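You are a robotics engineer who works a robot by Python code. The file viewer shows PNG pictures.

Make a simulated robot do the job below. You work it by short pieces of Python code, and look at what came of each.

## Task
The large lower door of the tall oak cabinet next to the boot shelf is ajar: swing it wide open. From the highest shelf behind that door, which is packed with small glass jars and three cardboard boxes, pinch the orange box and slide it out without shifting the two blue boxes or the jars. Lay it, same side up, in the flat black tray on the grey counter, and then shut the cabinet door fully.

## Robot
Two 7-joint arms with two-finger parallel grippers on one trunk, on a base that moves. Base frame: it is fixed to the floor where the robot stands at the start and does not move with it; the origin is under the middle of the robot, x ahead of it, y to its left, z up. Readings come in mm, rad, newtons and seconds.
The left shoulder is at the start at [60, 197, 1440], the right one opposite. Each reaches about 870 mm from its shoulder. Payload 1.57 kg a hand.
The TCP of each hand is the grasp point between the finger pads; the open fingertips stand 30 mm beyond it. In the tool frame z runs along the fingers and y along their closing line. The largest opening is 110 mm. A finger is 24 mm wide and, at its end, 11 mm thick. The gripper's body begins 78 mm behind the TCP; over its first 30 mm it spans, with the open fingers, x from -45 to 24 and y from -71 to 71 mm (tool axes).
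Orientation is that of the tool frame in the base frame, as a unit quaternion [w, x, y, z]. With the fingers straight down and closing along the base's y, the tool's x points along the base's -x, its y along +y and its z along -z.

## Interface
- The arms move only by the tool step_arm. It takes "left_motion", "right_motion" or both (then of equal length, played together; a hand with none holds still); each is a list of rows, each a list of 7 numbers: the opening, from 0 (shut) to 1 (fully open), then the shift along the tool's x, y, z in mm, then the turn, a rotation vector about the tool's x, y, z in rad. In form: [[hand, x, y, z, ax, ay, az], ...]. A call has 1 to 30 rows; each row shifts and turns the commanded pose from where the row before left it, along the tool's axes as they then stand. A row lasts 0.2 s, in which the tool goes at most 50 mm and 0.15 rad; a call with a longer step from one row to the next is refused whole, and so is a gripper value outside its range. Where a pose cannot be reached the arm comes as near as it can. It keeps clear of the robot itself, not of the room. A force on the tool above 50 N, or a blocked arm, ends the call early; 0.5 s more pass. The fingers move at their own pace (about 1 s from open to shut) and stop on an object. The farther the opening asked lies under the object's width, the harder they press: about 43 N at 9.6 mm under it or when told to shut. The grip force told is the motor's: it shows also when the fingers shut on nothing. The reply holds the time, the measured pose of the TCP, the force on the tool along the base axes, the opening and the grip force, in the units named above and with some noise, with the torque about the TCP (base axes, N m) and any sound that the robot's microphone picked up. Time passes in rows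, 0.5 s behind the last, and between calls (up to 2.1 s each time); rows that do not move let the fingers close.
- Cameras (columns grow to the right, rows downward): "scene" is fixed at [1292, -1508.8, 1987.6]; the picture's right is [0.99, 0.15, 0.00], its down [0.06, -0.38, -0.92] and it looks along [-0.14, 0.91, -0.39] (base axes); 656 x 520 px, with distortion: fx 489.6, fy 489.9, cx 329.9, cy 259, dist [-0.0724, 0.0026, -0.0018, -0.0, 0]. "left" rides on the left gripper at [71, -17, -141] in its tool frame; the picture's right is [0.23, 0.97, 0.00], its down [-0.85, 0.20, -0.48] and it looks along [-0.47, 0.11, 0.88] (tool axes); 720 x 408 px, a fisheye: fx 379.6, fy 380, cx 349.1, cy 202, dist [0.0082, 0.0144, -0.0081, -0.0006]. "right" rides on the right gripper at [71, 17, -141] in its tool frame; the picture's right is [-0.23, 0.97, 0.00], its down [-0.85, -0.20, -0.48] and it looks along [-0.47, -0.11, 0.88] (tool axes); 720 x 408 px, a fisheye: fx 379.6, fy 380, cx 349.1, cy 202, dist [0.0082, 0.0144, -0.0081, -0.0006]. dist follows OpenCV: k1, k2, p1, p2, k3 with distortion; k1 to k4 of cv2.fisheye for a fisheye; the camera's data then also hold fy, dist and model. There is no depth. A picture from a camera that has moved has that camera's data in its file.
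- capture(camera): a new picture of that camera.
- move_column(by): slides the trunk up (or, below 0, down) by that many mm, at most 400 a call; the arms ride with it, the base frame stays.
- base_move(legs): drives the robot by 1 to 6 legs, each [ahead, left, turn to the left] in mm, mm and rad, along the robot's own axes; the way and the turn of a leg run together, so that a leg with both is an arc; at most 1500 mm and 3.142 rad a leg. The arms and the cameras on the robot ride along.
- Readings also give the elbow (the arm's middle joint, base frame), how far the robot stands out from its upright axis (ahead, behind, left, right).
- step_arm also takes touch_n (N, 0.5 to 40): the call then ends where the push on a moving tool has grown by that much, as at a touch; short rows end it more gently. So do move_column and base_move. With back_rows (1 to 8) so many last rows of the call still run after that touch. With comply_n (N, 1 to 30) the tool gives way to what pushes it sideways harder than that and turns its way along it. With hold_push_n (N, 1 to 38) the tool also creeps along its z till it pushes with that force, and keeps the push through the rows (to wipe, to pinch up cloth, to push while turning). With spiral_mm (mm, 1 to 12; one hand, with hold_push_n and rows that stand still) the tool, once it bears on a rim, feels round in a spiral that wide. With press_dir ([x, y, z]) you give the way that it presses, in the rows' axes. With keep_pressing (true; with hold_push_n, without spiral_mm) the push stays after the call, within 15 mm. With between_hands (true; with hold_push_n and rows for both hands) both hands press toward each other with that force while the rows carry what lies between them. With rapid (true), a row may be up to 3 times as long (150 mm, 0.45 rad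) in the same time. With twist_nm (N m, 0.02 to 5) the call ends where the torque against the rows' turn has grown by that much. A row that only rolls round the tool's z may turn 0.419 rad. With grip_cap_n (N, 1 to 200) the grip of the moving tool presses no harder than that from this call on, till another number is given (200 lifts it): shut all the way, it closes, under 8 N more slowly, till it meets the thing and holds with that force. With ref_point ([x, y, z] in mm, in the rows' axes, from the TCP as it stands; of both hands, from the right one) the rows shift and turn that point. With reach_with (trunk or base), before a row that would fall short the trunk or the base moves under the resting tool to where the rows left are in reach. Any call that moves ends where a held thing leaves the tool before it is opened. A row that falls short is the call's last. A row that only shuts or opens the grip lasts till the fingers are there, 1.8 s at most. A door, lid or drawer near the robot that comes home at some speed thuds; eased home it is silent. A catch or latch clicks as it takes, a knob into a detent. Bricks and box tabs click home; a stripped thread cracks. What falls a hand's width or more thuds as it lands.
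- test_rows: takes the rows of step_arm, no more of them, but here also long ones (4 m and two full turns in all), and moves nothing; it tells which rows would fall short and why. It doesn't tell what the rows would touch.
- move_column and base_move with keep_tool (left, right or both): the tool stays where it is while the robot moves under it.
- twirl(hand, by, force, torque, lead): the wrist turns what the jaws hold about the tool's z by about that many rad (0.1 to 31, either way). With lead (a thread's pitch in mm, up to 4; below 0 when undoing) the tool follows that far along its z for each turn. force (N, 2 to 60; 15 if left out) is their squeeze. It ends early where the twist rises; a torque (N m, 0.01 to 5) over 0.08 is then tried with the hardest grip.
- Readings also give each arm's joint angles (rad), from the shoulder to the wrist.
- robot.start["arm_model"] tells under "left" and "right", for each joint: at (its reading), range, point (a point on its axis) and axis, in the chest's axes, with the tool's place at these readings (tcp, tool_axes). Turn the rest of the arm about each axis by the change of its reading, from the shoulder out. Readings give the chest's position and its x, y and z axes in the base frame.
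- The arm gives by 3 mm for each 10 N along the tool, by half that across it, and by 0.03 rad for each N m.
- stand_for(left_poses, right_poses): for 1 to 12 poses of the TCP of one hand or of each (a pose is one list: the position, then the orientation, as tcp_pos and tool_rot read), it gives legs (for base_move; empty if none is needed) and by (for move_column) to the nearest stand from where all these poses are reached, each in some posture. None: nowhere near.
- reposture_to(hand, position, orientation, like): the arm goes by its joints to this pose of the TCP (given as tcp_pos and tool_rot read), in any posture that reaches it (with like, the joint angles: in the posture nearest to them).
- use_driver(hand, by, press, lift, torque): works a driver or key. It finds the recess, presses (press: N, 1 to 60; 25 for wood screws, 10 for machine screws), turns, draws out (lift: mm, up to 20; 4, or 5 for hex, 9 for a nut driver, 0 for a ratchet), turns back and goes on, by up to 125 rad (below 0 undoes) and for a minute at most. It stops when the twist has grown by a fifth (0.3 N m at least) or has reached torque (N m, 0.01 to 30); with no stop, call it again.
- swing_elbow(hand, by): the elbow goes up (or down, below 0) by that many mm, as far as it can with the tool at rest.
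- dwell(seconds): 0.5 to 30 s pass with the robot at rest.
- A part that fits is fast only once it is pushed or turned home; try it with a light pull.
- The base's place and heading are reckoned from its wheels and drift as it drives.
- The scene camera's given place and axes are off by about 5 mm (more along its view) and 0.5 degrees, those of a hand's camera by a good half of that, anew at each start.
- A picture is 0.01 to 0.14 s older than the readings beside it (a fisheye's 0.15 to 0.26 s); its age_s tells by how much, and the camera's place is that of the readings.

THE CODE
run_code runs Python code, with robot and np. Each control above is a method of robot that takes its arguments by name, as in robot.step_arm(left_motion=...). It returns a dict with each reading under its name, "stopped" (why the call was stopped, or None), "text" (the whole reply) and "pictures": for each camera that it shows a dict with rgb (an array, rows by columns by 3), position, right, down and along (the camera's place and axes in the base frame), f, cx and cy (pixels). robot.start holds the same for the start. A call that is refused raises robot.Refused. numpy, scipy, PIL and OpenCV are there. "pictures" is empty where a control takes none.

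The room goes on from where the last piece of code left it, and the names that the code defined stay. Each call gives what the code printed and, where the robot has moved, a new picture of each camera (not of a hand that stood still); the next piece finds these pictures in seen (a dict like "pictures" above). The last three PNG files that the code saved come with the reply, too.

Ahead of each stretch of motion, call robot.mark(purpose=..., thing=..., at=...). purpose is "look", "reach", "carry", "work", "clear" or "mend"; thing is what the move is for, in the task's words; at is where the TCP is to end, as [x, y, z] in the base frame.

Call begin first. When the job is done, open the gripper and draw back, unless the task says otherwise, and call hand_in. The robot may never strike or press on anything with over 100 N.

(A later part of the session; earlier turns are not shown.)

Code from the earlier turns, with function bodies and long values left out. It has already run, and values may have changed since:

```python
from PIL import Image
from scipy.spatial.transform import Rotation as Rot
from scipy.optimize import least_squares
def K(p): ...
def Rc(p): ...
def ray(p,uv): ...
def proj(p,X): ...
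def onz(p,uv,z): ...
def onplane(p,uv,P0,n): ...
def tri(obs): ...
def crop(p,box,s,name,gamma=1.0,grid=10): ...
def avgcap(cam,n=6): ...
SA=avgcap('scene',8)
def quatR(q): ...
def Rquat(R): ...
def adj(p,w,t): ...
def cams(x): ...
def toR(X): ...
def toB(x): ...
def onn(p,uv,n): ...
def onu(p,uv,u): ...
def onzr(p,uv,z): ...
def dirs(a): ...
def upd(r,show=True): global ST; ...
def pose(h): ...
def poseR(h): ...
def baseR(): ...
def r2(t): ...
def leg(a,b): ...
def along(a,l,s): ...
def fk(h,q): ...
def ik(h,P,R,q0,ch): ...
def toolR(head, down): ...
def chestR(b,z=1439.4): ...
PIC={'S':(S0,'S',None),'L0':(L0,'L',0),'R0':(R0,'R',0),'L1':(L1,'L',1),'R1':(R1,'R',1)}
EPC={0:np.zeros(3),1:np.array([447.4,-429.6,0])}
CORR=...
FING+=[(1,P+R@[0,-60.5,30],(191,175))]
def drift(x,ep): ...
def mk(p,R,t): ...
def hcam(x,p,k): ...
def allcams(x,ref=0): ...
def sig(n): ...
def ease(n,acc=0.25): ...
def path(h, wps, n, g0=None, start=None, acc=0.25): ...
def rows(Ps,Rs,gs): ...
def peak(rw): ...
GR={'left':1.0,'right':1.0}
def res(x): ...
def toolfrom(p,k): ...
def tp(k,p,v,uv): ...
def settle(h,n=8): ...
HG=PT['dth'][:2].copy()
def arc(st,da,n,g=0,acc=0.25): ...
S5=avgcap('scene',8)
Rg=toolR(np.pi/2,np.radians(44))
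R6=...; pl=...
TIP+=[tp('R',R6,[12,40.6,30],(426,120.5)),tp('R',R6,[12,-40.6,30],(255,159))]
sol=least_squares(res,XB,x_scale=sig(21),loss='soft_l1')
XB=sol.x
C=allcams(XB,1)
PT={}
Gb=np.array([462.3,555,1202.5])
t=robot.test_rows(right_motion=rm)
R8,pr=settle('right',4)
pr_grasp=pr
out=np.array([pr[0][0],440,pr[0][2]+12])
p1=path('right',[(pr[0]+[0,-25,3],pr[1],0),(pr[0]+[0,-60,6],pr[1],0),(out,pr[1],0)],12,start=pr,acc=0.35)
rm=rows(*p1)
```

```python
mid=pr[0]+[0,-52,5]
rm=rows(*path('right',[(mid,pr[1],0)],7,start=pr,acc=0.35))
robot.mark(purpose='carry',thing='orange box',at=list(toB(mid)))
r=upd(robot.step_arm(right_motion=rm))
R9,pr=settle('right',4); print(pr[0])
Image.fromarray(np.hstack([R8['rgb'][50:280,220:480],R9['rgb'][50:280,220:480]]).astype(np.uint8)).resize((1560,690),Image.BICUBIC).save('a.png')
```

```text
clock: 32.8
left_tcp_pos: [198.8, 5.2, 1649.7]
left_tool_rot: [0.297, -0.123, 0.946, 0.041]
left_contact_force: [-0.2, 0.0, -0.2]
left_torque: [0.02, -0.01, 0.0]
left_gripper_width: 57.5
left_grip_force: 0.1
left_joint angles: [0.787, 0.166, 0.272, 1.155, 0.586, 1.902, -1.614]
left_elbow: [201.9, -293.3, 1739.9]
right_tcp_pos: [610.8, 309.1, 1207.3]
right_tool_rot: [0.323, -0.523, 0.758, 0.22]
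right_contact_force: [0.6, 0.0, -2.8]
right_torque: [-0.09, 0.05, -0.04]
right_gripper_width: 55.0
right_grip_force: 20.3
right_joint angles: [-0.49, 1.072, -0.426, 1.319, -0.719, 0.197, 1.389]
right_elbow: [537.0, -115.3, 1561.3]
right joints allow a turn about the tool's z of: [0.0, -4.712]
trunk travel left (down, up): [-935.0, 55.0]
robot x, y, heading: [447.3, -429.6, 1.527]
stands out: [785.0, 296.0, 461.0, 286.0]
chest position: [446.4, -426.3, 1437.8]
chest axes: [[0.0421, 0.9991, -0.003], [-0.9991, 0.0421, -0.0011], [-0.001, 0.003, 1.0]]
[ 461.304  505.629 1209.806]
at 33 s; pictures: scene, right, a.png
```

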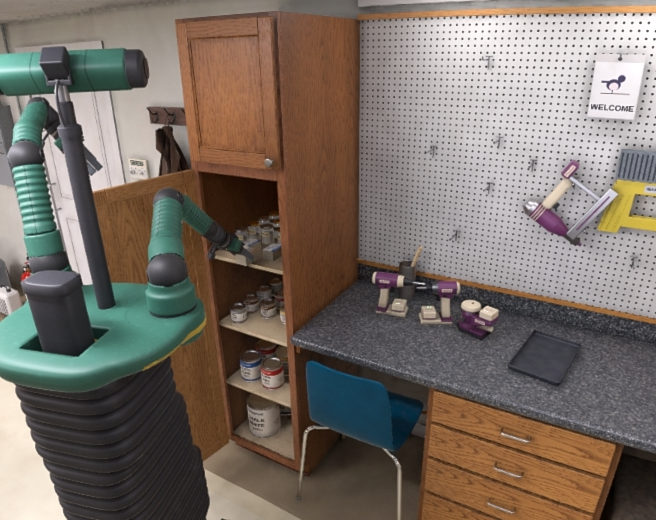

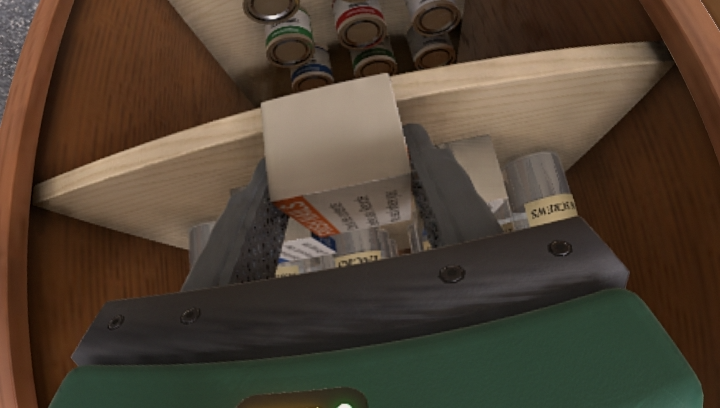

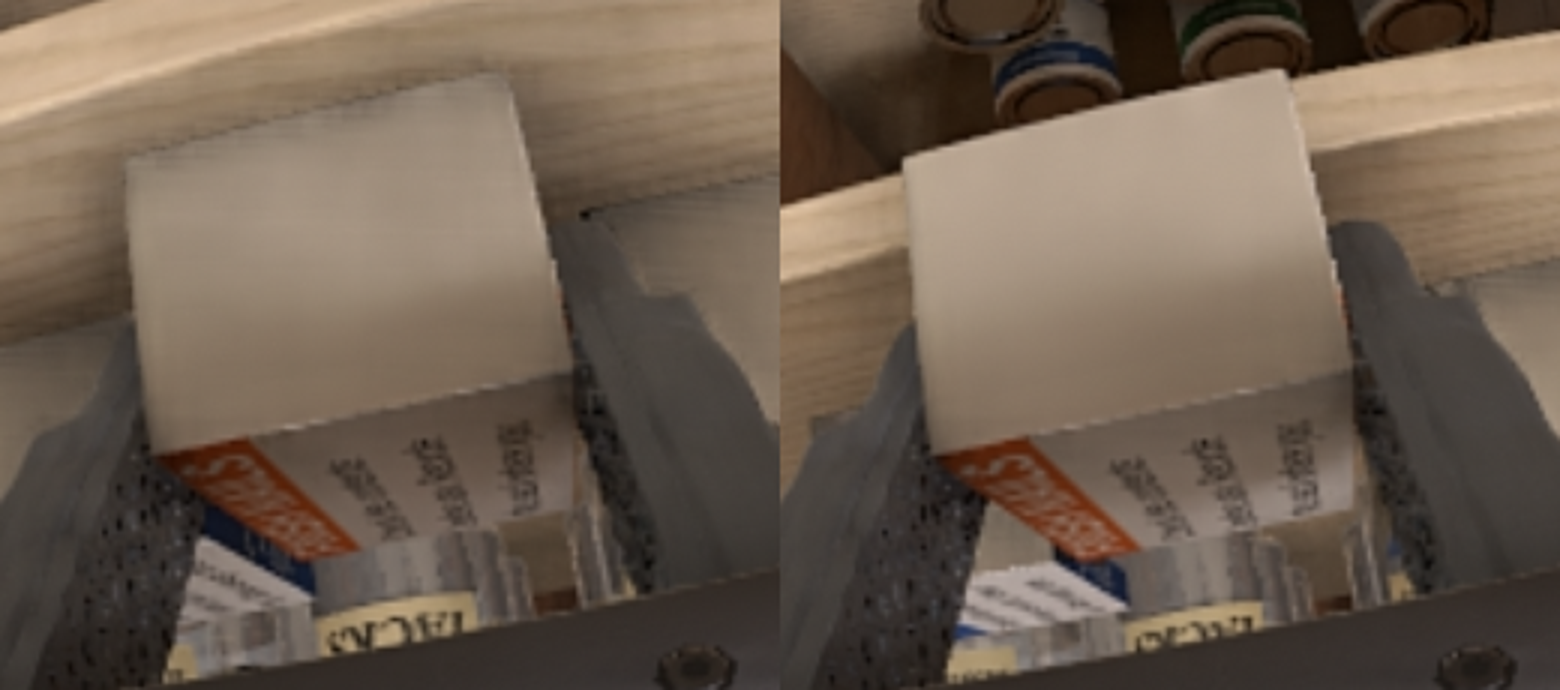

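```python
A=baseR(); B2=np.array([1330,35,np.radians(90)])
def asnow(P,R,b):
    Rz=Rot.from_euler('z',A[2]-b[2]).as_matrix(); return Rz@(np.array(P)-[b[0],b[1],0])+[A[0],A[1],0],Rz@R
def yawed(R,deg): return Rot.from_euler('z',deg,degrees=True).as_matrix()@R
Rt=yawed(pr_grasp[1],-9)
for cp,cy in [((600,360,1260),9),((500,370,1290),5),((640,350,1240),9),((470,380,1290),0)]:
    car=(np.array(cp,float),yawed(pr_grasp[1],cy))
    rm=rows(*path('right',[(pr[0]+[3,-80,22],pr_grasp[1],0),(car[0],car[1],0)],12,start=pr))
    a1=asnow((1645,715,1040),Rt,B2);a2=asnow((1650,735,945),Rt,B2)
    rm2=rows(*path('right',[(a1[0],a1[1],0),(a2[0],a2[1],0)],16,start=car))
    print(cp,peak(rm),robot.test_rows(right_motion=rm+rm2)['text'])
```

```text
(600, 360, 1260) (np.float64(32.0), np.float64(0.027)) every row is in reach
(500, 370, 1290) (np.float64(20.1), np.float64(0.019)) every row is in reach
(640, 350, 1240) (np.float64(38.4), np.float64(0.025)) every row is in reach
(470, 380, 1290) (np.float64(18.2), np.float64(0.001)) every row is in reach
at 33 s; pictures: scene
```

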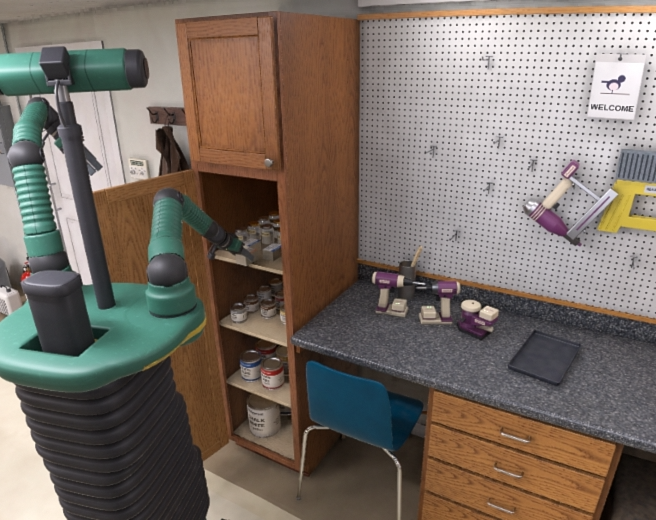

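```python
car=(np.array([600,350,1250.]),yawed(pr_grasp[1],9))
rm=rows(*path('right',[(pr[0]+[3,-80,18],pr_grasp[1],0),(car[0],car[1],0)],12,start=pr))
t=robot.test_rows(right_motion=rm); print(t['text'])
if 'fall short' not in t['text']:
    robot.mark(purpose='carry',thing='orange box',at=list(toB(car[0])))
    r=upd(robot.step_arm(right_motion=rm))
R10,pr=settle('right',4); print(pr[0]); S10=avgcap('scene',8)
A=baseR(); M1=np.array([960,-230,np.radians(99)]); legs=[leg(A,M1),leg(M1,B2)]; print(legs)
loc=lambda P: r2(-A[2])@(np.array(P[:2])-A[:2])
items=dict(box=loc(pr[0]+[0,75,0]),Ltip=loc(pl[0]+pl[1]@[0,45,30]),Lwrist=loc(pl[0]-pl[1][:,2]*243),wFL=[300,295],wFR=[300,-295])
for a_,l_ in ((A,legs[0]),(M1,legs[1])):
    for s in (0,.25,.5,.75,1):
        b=along(a_,l_,s); print({k:np.round(b[:2]+r2(b[2])@v).tolist() for k,v in items.items()})
Image.fromarray(np.hstack([np.clip(255*(p['rgb'][200:290,205:295]/255)**.7,0,255) for p in (SA,S5,S10)]).astype(np.uint8)).resize((1620,540),Image.BICUBIC).save('a.png')
```

```text
every row is in reach
clock: 37.9
left_tcp_pos: [199.7, 5.7, 1649.5]
left_tool_rot: [0.296, -0.123, 0.946, 0.042]
left_contact_force: [-0.4, 0.3, 0.1]
left_torque: [-0.01, -0.03, 0.04]
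left_gripper_width: 57.5
left_grip_force: 0.0
left_joint angles: [0.787, 0.166, 0.272, 1.161, 0.585, 1.897, -1.616]
left_elbow: [207.9, -292.9, 1742.8]
right_tcp_pos: [685.6, 112.8, 1248.3]
right_tool_rot: [0.306, -0.577, 0.716, 0.246]
right_contact_force: [0.3, -0.1, -3.1]
right_torque: [-0.12, -0.02, -0.03]
right_gripper_width: 55.0
right_grip_force: 21.4
right_joint angles: [0.674, 0.665, 0.801, 2.306, -2.426, 0.7, 2.321]
right_elbow: [767.9, -200.9, 1668.3]
right joints allow a turn about the tool's z of: [2.094, -5.934]
trunk travel left (down, up): [-935.0, 55.0]
robot x, y, heading: [447.3, -429.6, 1.527]
stands out: [587.0, 297.0, 460.0, 376.0]
chest position: [449.7, -426.9, 1439.9]
chest axes: [[0.0421, 0.9991, -0.0023], [-0.9991, 0.0421, -0.0001], [0.0, 0.0023, 1.0]]
[ 601.601  348.238 1248.888]
[[-78.31973007138149, -382.4478496466437, -0.1604047946369076], [235.39515933819914, -390.05195628114456, -0.15707963267948966]]
{'box': [602.0, 423.0], 'Ltip': [173.0, 121.0], 'Lwrist': [73.0, -7.0], 'wFL': [196.0, -51.0], 'wFR': [757.0, 133.0]}
{'box': [725.0, 431.0], 'Ltip': [285.0, 146.0], 'Lwrist': [180.0, 22.0], 'wFL': [302.0, -27.0], 'wFR': [869.0, 135.0]}
{'box': [850.0, 433.0], 'Ltip': [398.0, 166.0], 'Lwrist': [288.0, 47.0], 'wFL': [408.0, -7.0], 'wFR': [981.0, 132.0]}
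{'box': [974.0, 431.0], 'Ltip': [512.0, 182.0], 'Lwrist': [397.0, 67.0], 'wFL': [514.0, 9.0], 'wFR': [1093.0, 124.0]}
{'box': [1097.0, 423.0], 'Ltip': [626.0, 194.0], 'Lwrist': [507.0, 83.0], 'wFL': [622.0, 20.0], 'wFR': [1204.0, 112.0]}
{'box': [1097.0, 423.0], 'Ltip': [626.0, 194.0], 'Lwrist': [507.0, 83.0], 'wFL': [622.0, 20.0], 'wFR': [1204.0, 112.0]}
{'box': [1212.0, 489.0], 'Ltip': [732.0, 278.0], 'Lwrist': [608.0, 173.0], 'wFL': [720.0, 105.0], 'wFR': [1306.0, 174.0]}
{'box': [1328.0, 550.0], 'Ltip': [840.0, 358.0], 'Lwrist': [713.0, 258.0], 'wFL': [822.0, 186.0], 'wFR': [1410.0, 232.0]}
{'box': [1447.0, 607.0], 'Ltip': [952.0, 434.0], 'Lwrist': [821.0, 339.0], 'wFL': [927.0, 262.0], 'wFR': [1517.0, 286.0]}
{'box': [1568.0, 659.0], 'Ltip': [1067.0, 506.0], 'Lwrist': [932.0, 415.0], 'wFL': [1035.0, 335.0], 'wFR': [1625.0, 335.0]}
at 38 s; pictures: scene, right, a.png
```

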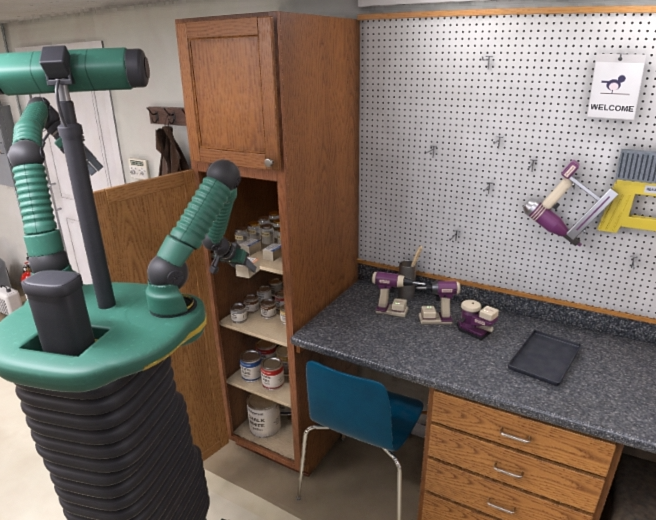

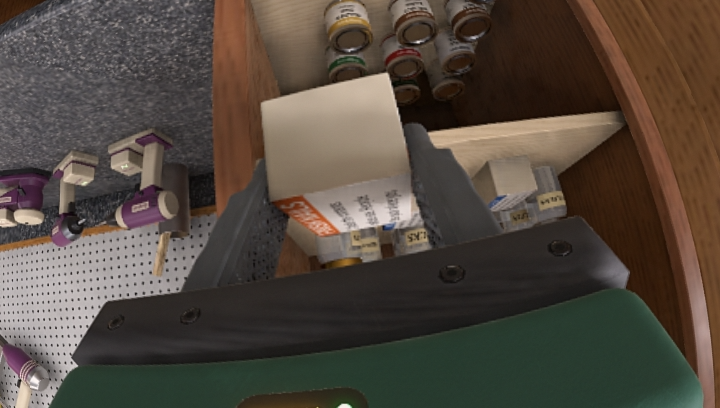

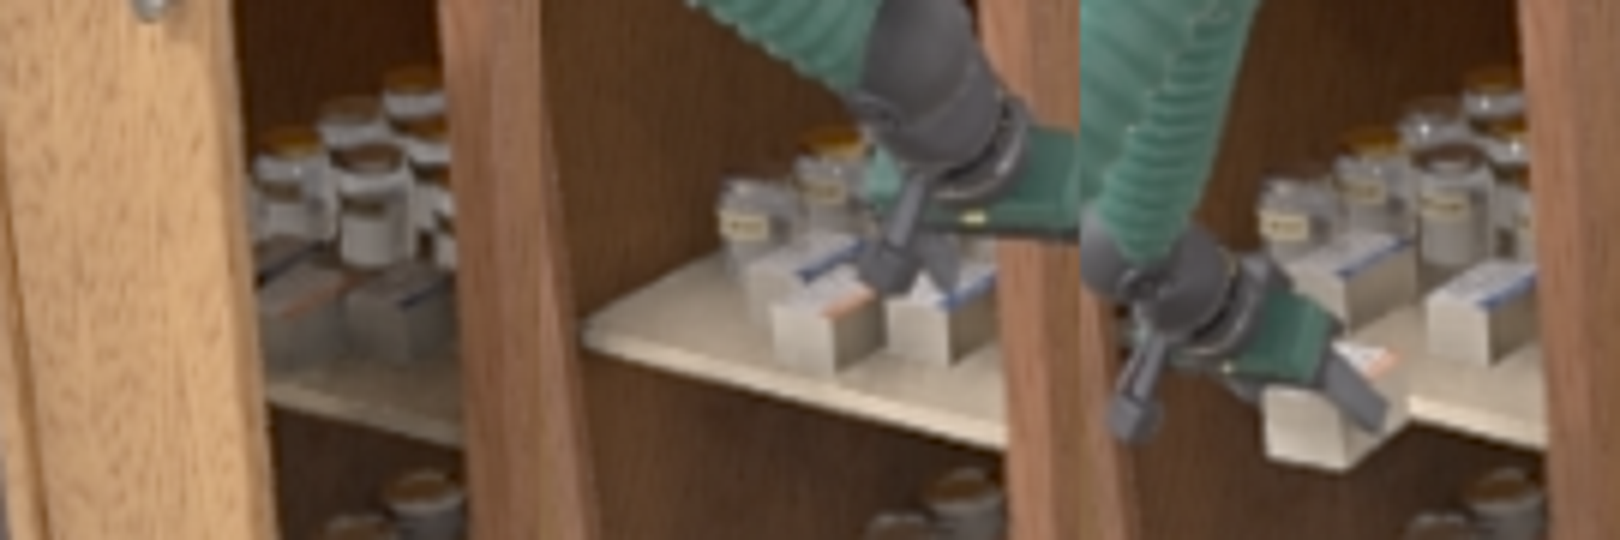

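```python
cs=[tri([(C['S'],a),(C['R1'],b)]) for a,b in [((310,361),(228,134)),((380,383),(125,131))]]
print([(toR(X).round(),e_) for X,e_ in cs])
if min(toR(X)[1] for X,_ in cs)>385:
    robot.mark(purpose='carry',thing='orange box',at=list(toB([1545,588,1249])))
    r=upd(robot.base_move(legs=legs)); print(baseR())
    R11,pr=settle('right',6); L11,pl=settle('left',4); S11=avgcap('scene',6); print(pr[0],pl[0])
```

```text
[(array([832., 415., 846.]), [array([-1.5,  1. ]), array([-1.7,  2.1])]), (array([1146.,  407.,  860.]), [array([-0.4,  0.4]), array([-0.4,  0.6])])]
clock: 43.4
left_tcp_pos: [1144.4, 46.0, 1652.0]
left_tool_rot: [0.301, 0.018, 0.953, -0.003]
left_contact_force: [1.0, 0.5, -0.1]
left_torque: [-0.03, 0.01, -0.03]
left_gripper_width: 57.5
left_grip_force: 0.1
left_joint angles: [0.766, 0.204, 0.281, 1.127, 0.574, 1.89, -1.592]
left_elbow: [1058.2, -228.5, 1735.7]
right_tcp_pos: [1641.0, 6.6, 1251.7]
right_tool_rot: [0.339, -0.465, 0.793, 0.201]
right_contact_force: [0.6, 0.3, -3.4]
right_torque: [-0.09, 0.04, 0.02]
right_gripper_width: 55.0
right_grip_force: 21.4
right_joint angles: [0.66, 0.688, 0.789, 2.272, -2.421, 0.691, 2.302]
right_elbow: [1627.0, -311.1, 1663.9]
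trunk travel left (down, up): [-935.0, 55.0]
robot x, y, heading: [1254.3, -440.4, 1.23]
stands out: [584.0, 315.0, 458.0, 379.0]
chest position: [1253.1, -448.1, 1441.9]
chest axes: [[0.3326, 0.9431, 0.0063], [-0.9431, 0.3326, 0.0007], [-0.0015, -0.0061, 1.0]]
[1328.998   31.391    1.591]
[1532.403  588.292 1251.413] [1055.271  449.061 1651.278]
at 43 s; pictures: scene, right, left
```

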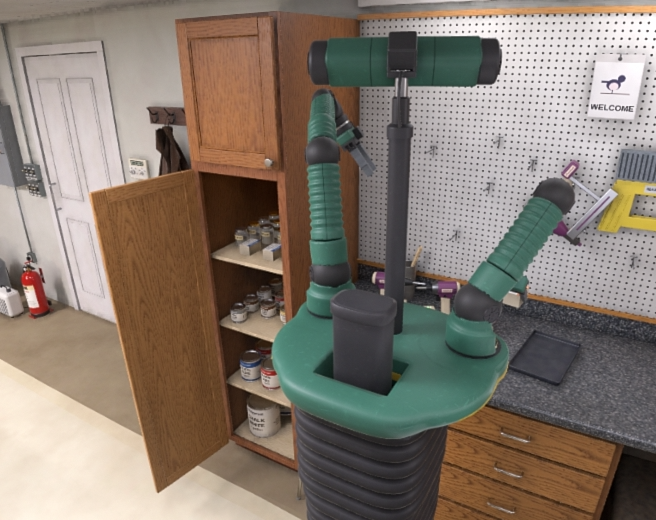

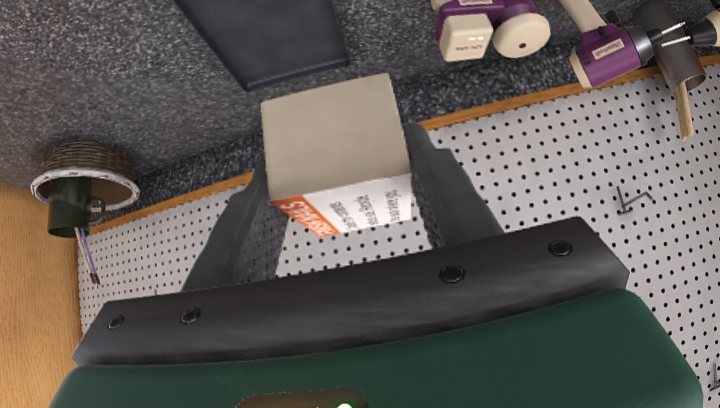

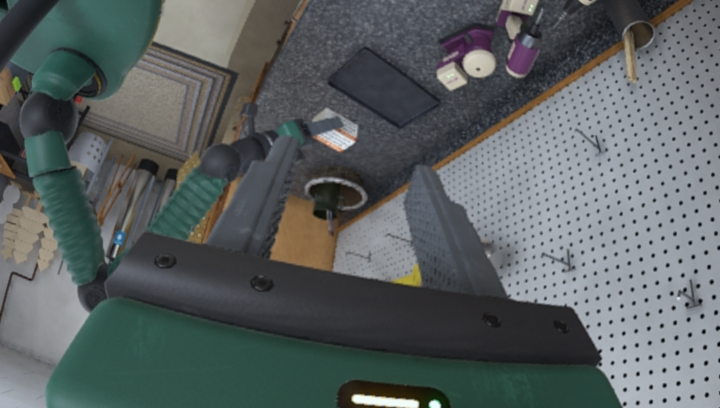

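```python
crop(L11,(295,20,515,165),7,'a.png',0.7,10)
crop(R11,(160,0,560,110),4,'b.png',0.7,20)
crop(S11,(320,110,400,190),12,'c.png',0.8,10)
```

```text
at 43 s; pictures: a.png, b.png, c.png
```

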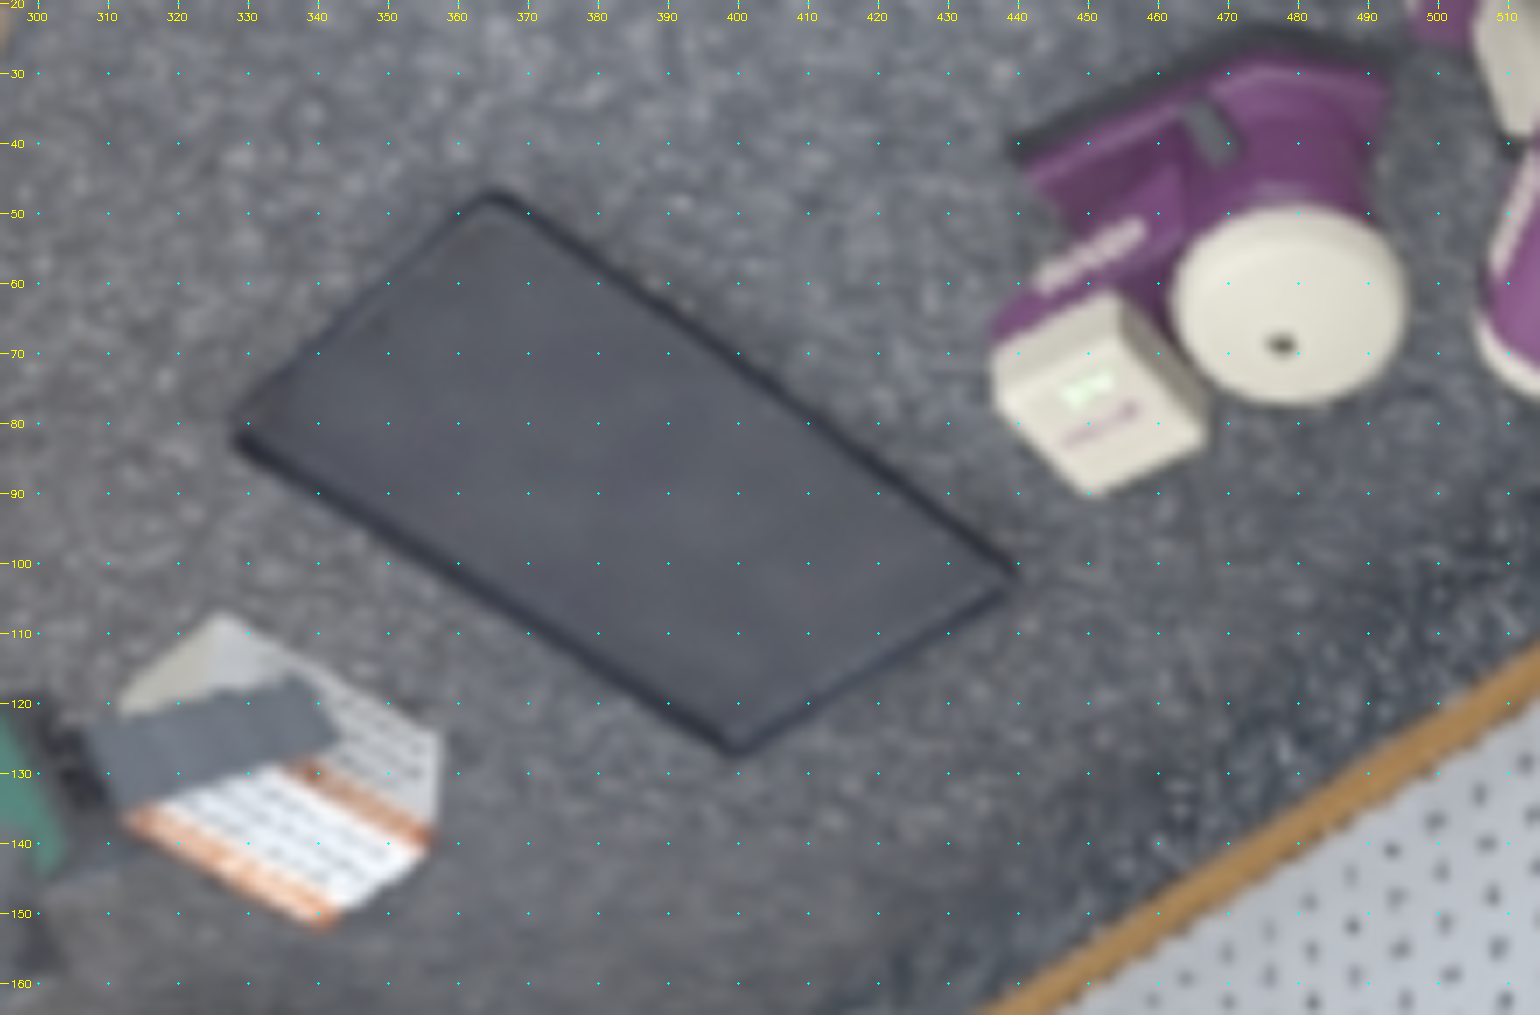

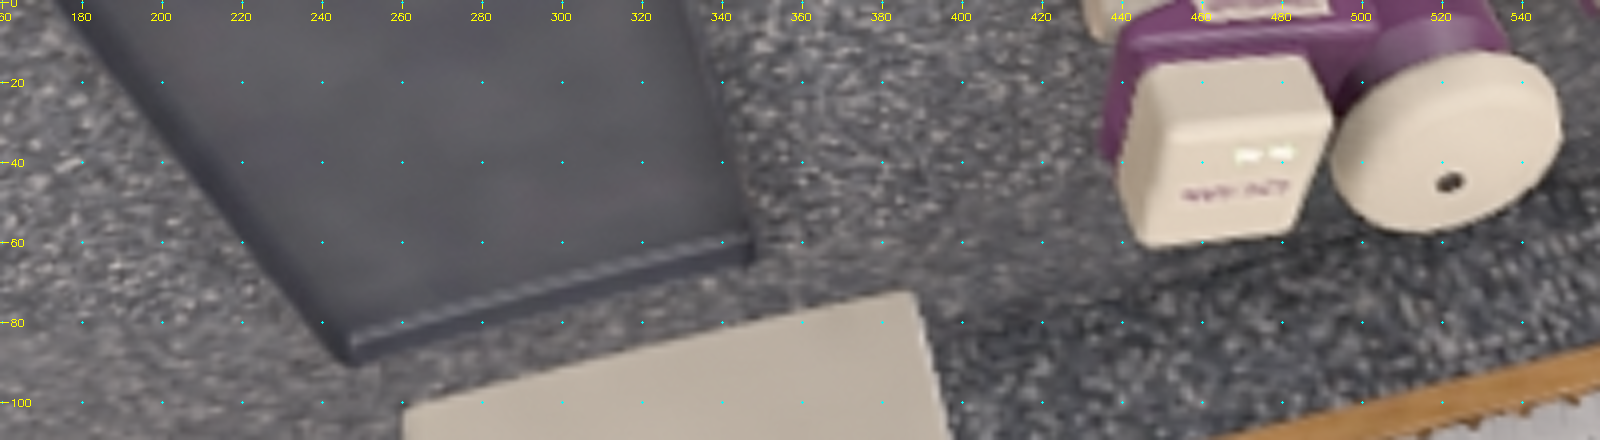

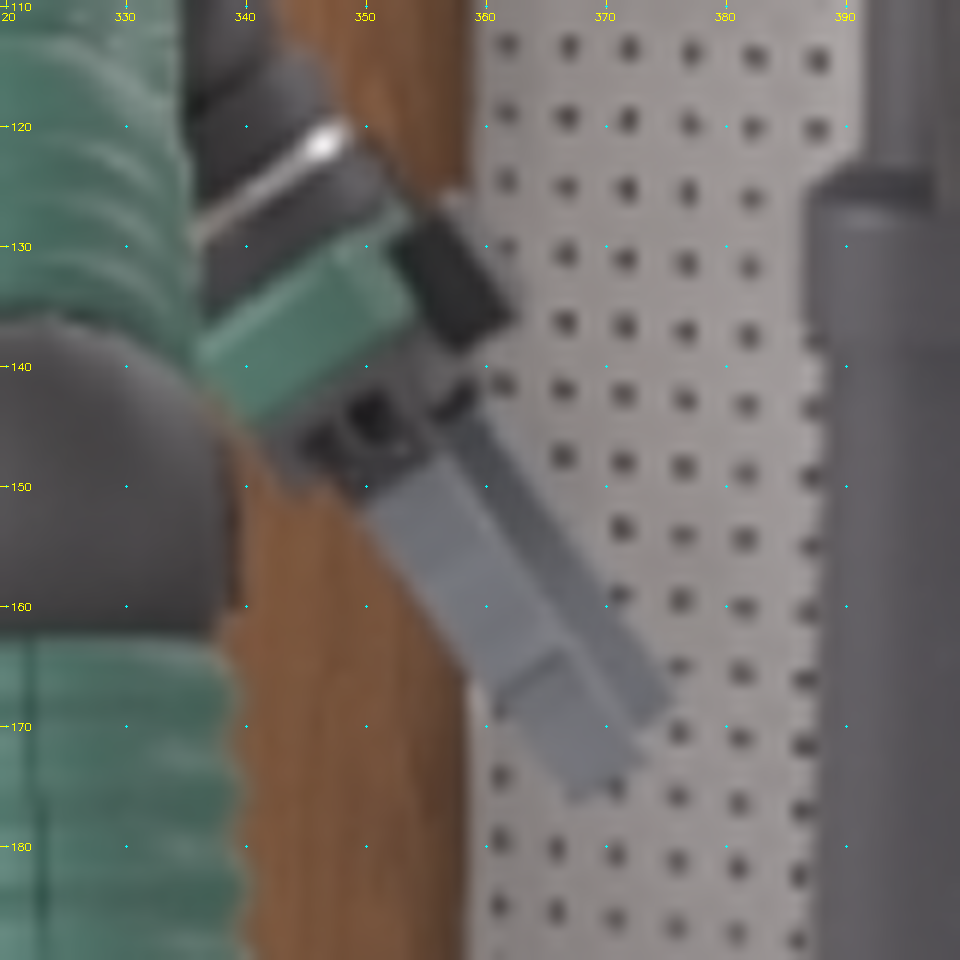

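```python
PIC['L11']=(L11,'L',2);PIC['R11']=(R11,'R',2);EPC[2]=np.array([1254.3,-440.4,0])
CORR['t1'].append(('L11',(364,48.5)));CORR['t2']+=[('L11',(439.5,103.5)),('R11',(348,65.5))]
CORR['t3']+=[('L11',(399.5,128.5)),('R11',(246,91.5))];CORR['t4'].append(('L11',(327,83.5)))
CORR['sand']+=[('L11',(477.7,68.7)),('R11',(522,45))]
P,R=toolfrom(L11,'L'); FING.append((2,P+R@[0,-39.7,30],(370.3,174.7)))
sol=least_squares(res,np.r_[XB,XB[18:21]],x_scale=sig(24),loss='soft_l1'); XB=sol.x; print(XB,sol.cost)
C=allcams(XB,2); PT={}
for n,o_ in CORR.items():
    X,er=tri([(C[k],uv) for k,uv in o_]); PT[n]=toR(X)
    if n[0] in 'ts': print(n,toR(X).round(1),er)
print('hands only',[toR(tri([(C[k],uv) for k,uv in CORR[n] if k in('L11','R11')])[0]).round(1) for n in ('t2','t3','sand')])
TC=np.mean([PT[k] for k in ('t1','t2','t3','t4')],0); ax=PT['t2']+PT['t3']-PT['t1']-PT['t4']; th=np.degrees(np.arctan2(ax[1],ax[0])); print(TC,th)
ax[2]=0; ax/=np.linalg.norm(ax)
print('floor at back wall',toR(onplane(C['R11'],(298,70),toB(PT['t2']-6*ax),toB(ax))))
Rt=yawed(pr_grasp[1],th-90)
hov=TC-ax*45; hov[2]=912+42+22
rm=rows(*path('right',[(hov+[-15,-20,90],Rt,0),(hov,Rt,0)],15,start=pr,acc=0.3))
dn=rows(*path('right',[(hov-[0,0,40],Rt,0)],3,start=(hov,Rt)))
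print(hov,peak(rm),robot.test_rows(right_motion=rm+dn)['text'])
```

```text
[-0.007  0.015 -0.001 -1.325 -1.471 -1.512  0.002 -0.003  0.    -1.31
 -3.139 -0.667 -0.002  0.006 -0.001  1.201  0.372  7.161  9.538 -5.687
 -0.004  6.975 -4.261 -0.018] 26.272959481749368
t1 [1545.3  661.1  916.4] [array([-0.4,  0.4]), array([-0.6,  0.1]), array([0.6, 0.1])]
t2 [1586.8  956.8  923.1] [array([ 0.1, -0.1]), array([-0.1, -0.3]), array([0.3, 0.9]), array([ 0.5, -1.7])]
t3 [1764.9  930.5  924.6] [array([-0.1,  0. ]), array([0.3, 0. ]), array([-0.2,  0.4]), array([-0.2, -0.2])]
t4 [1726.   638.1  919.1] [array([ 0.2, -0.3]), array([ 0.1, -0.3]), array([ 0.1, -0.1])]
sand [1342.1  868.4 1028.2] [array([ 0.1, -0.4]), array([0.2, 0.2]), array([-0.3, -0. ]), array([-0.3, -1.1])]
sh [ 260.3  505.4 1166.3] [array([-0. , -0.4]), array([-0.5,  1.3]), array([-0.5, -5.5])]
hands only [array([1586.7,  955.6,  924.1]), array([1764.5,  931. ,  924. ]), array([1341.7,  869. , 1029. ])]
[1655.746  796.621  920.82 ] 82.21445314850996
floor at back wall [1668.908  939.536  914.557]
[1649.65   752.036  976.   ] (np.float64(34.3), np.float64(0.001)) every row is in reach
at 43 s; pictures: scene
```

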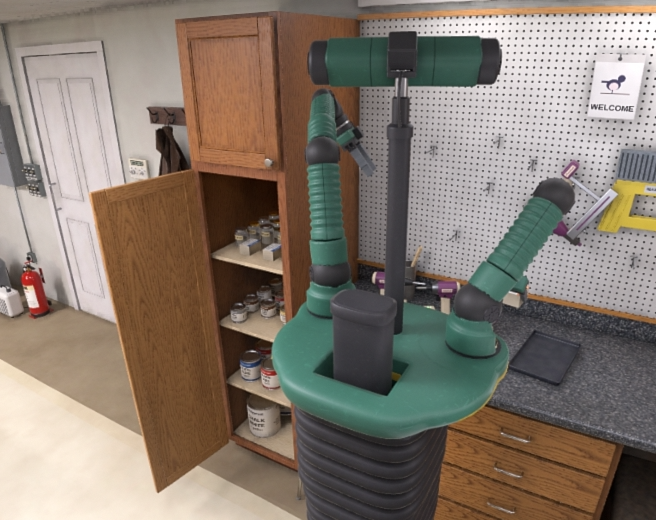

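```python
hov[2]=969
rm=rows(*path('right',[(hov+[-15,-20,90],Rt,0),(hov,Rt,0)],15,start=pr,acc=0.3))
robot.mark(purpose='carry',thing='orange box',at=list(toB(hov-[0,0,20])))
r=upd(robot.step_arm(right_motion=rm),False); print(r['stopped'],r['right_contact_force'],poseR('right')[0])
if not r['stopped']:
    d=Rt.T@np.array([0,0,-2.2])
    r=upd(robot.step_arm(right_motion=[[0,*map(float,d),0,0,0]]*15,touch_n=3))
R12,pr=settle('right',4); L12,pl=settle('left',4); S12=avgcap('scene',4); print(pr[0])
crop(L12,(295,20,455,145),8,'a.png',0.7,10)
crop(S12,(490,300,600,395),10,'b.png',0.7,10)
```

```text
None [-0.3, 0.5, -3.0] [1647.423  753.458  965.6  ]
clock: 50.0
left_tcp_pos: [1144.9, 46.6, 1652.0]
left_tool_rot: [0.301, 0.018, 0.954, -0.004]
left_contact_force: [0.0, -0.4, -0.4]
left_torque: [0.0, -0.01, 0.0]
left_gripper_width: 57.5
left_grip_force: 0.0
left_joint angles: [0.768, 0.201, 0.281, 1.136, 0.574, 1.887, -1.595]
left_elbow: [1057.7, -228.4, 1740.7]
right_tcp_pos: [1808.1, 122.5, 951.5]
right_tool_rot: [0.339, -0.47, 0.79, 0.199]
right_contact_force: [0.4, -0.2, -2.7]
right_torque: [-0.05, 0.05, -0.02]
right_gripper_width: 55.0
right_grip_force: 21.2
right_joint angles: [0.478, 1.808, 0.56, 0.834, -2.805, 0.258, 2.117]
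right_elbow: [1663.0, -231.0, 1335.9]
right joints allow a turn about the tool's z of: [1.92, -5.236]
trunk travel left (down, up): [-936.0, 54.0]
robot x, y, heading: [1254.0, -440.3, 1.23]
stands out: [748.0, 315.0, 459.0, 391.0]
chest position: [1252.1, -446.9, 1443.5]
chest axes: [[0.3325, 0.9431, 0.0057], [-0.9431, 0.3325, 0.0002], [-0.0017, -0.0054, 1.0]]
stopped in row 10 (right hand): the force on the tool changed by as much as was asked; the commanded pose now lies on the row's line, as far along as the tool got
[1647.244  754.723  951.407]
at 50 s; pictures: scene, right, a.png, b.png
```

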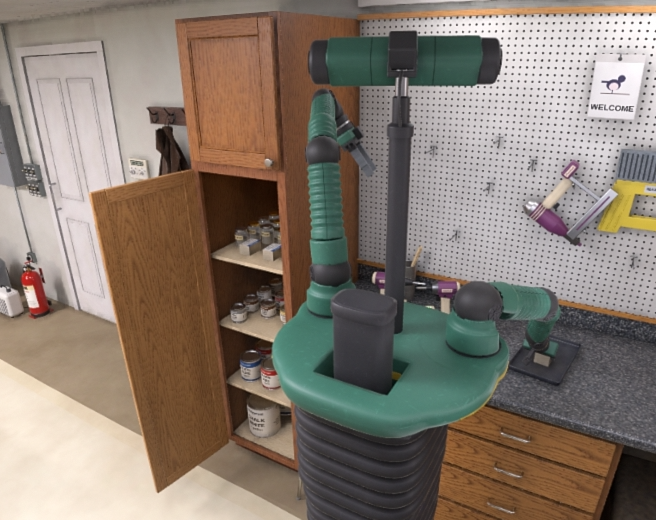

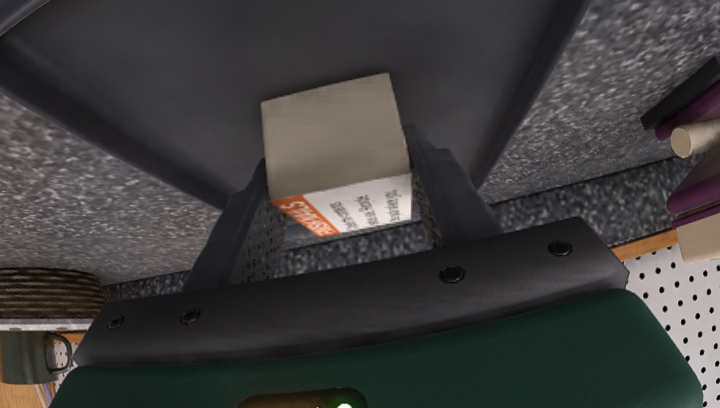

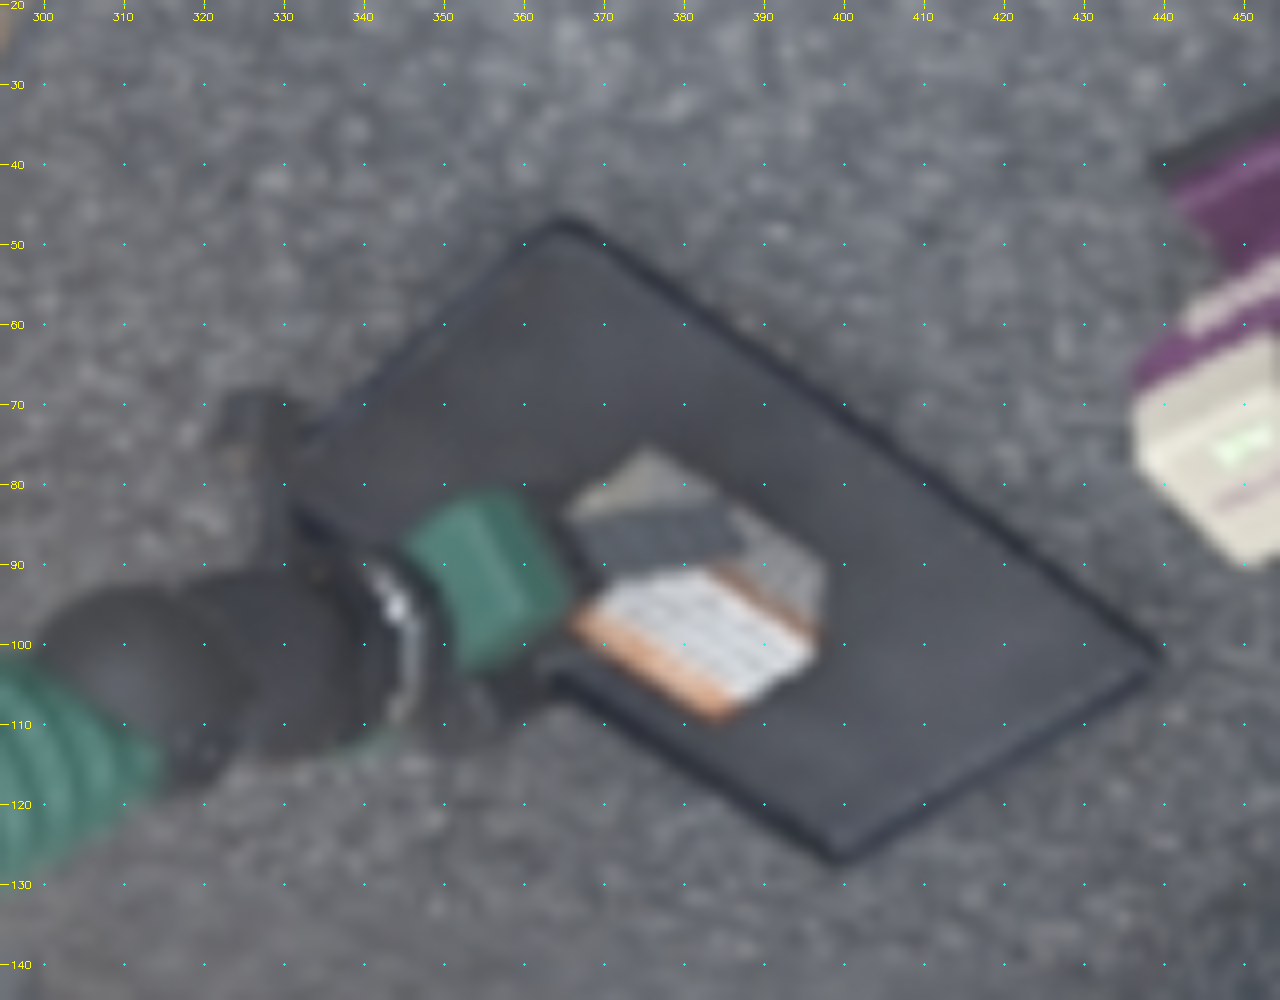

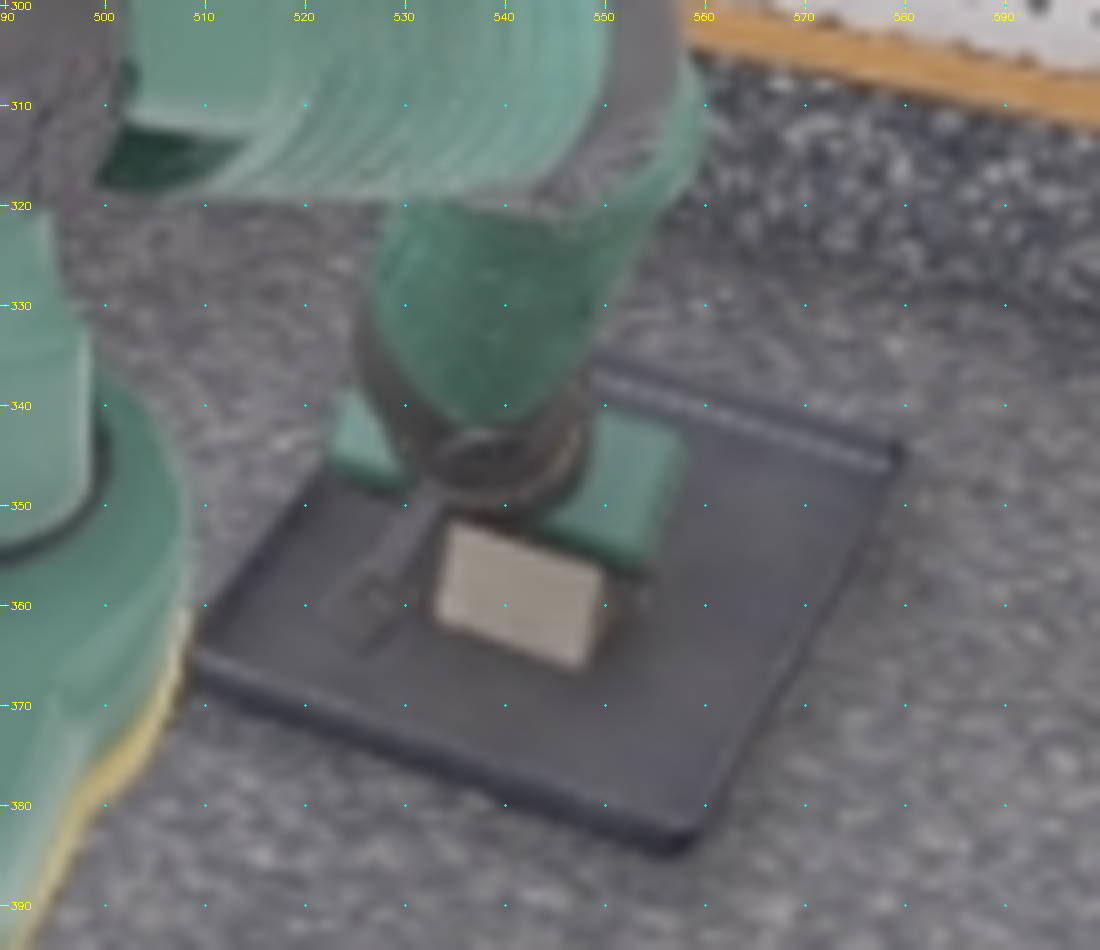

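```python
d=Rt.T@np.array([0,0,-1.5])
r=upd(robot.step_arm(right_motion=[[0,*map(float,d),0,0,0]]*2+[[0,0,0,0,0,0,0]]*2),False); print(r['stopped'],r['right_contact_force'],r.get('right_mean force'),r['right_torque'],poseR('right')[0])
R13,pr=settle('right',2); print(pr[0])
```

```text
None [-0.2, 1.4, 0.6] [0.28, 1.18, 0.26] [-0.05, 0.04, 0.02] [1648.032  753.261  950.2  ]
[1648.005  754.595  949.871]
at 51 s; pictures: scene
```

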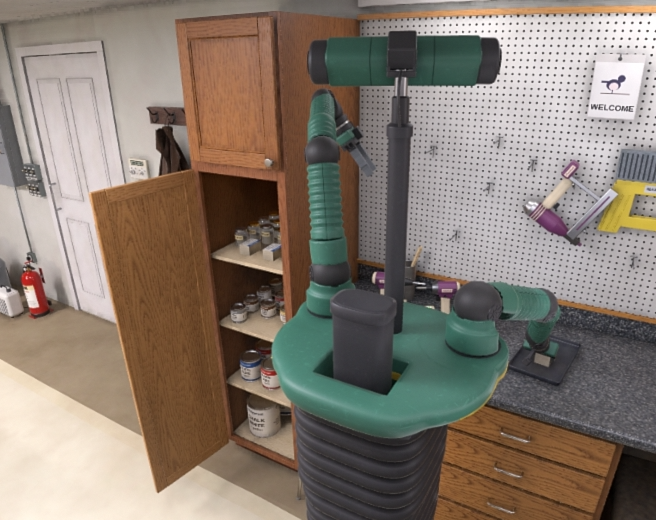

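```python
park=np.array([1640,510,1240.])
rm=[[0.76,0,0,0,0,0,0]]+rows(*path('right',[(pr[0]+Rt@[-15,0,-70],Rt,0.76),(park,yawed(Rt,-4),0.76)],14,g0=0.76,start=pr,acc=0.3))
t=robot.test_rows(right_motion=rm); print(peak(rm),t['text'])
if 'fall short' not in t['text']:
    robot.mark(purpose='clear',thing='orange box',at=list(toB(park)))
    r=upd(robot.step_arm(right_motion=rm)); GR['right']=0.76
A=baseR(); B3=np.array([578,-268,np.radians(103)]); L13,pl=settle('left',2)
def pushpose(adeg,gap=0,rho=345,z=1528):
    a=np.radians(adeg); e,o=dirs(a); s=np.clip(adeg/100,0,1.1)
    R=toolR(np.radians(78-50*s),np.radians(32+16*s))
    cs=np.array([R@[x,y,30] for x in (-12,12) for y in (-11,11)]); c0=R@[-12,0,30]
    P=np.r_[HG,z]+rho*e-c0; P=P+o*(gap-((P+cs-np.r_[HG,0])@o).min()); return P,R
HG=np.array([259.,474.])
pp=[asnow(*pushpose(a),B3) for a in np.linspace(100,-1,21)]; p0=asnow(*pushpose(100,35,z=1590),B3)
lm=rows(*path('left',[(*p0,0),(*pp[0],0)],8,start=pl))+rows(np.array([p[0] for p in pp]),np.array([p[1] for p in pp]),np.zeros(21))
print(robot.test_rows(left_motion=lm)['text'])
S13=avgcap('scene',4); crop(S13,(490,300,600,395),10,'b.png',0.7,10); crop(L13,(295,20,455,145),8,'a.png',0.7,10)
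```

```text
(np.float64(38.9), np.float64(0.009)) every row is in reach
clock: 55.8
left_tcp_pos: [1143.8, 45.7, 1651.0]
left_tool_rot: [0.301, 0.018, 0.954, -0.004]
left_contact_force: [0.2, 0.3, 0.2]
left_torque: [-0.02, -0.03, 0.03]
left_gripper_width: 57.5
left_grip_force: 0.1
left_joint angles: [0.764, 0.204, 0.281, 1.131, 0.572, 1.885, -1.592]
left_elbow: [1056.9, -228.7, 1740.1]
right_tcp_pos: [1713.1, -102.1, 1238.9]
right_tool_rot: [0.344, -0.443, 0.806, 0.187]
right_contact_force: [0.4, -0.3, -0.2]
right_torque: [0.03, -0.01, -0.03]
right_gripper_width: 83.9
right_grip_force: 0.1
right_joint angles: [1.223, 0.77, 0.969, 2.491, -2.686, 0.733, 2.22]
right_elbow: [1693.1, -417.5, 1649.6]
right joints allow a turn about the tool's z of: [2.269, -5.411]
trunk travel left (down, up): [-936.0, 54.0]
robot x, y, heading: [1254.0, -440.3, 1.23]
stands out: [511.0, 315.0, 459.0, 481.0]
chest position: [1252.1, -448.6, 1442.3]
chest axes: [[0.3325, 0.9431, 0.0073], [-0.9431, 0.3325, -0.0001], [-0.0025, -0.0069, 1.0]]
every row is in reach
at 56 s; pictures: scene, right, b.png, a.png
```

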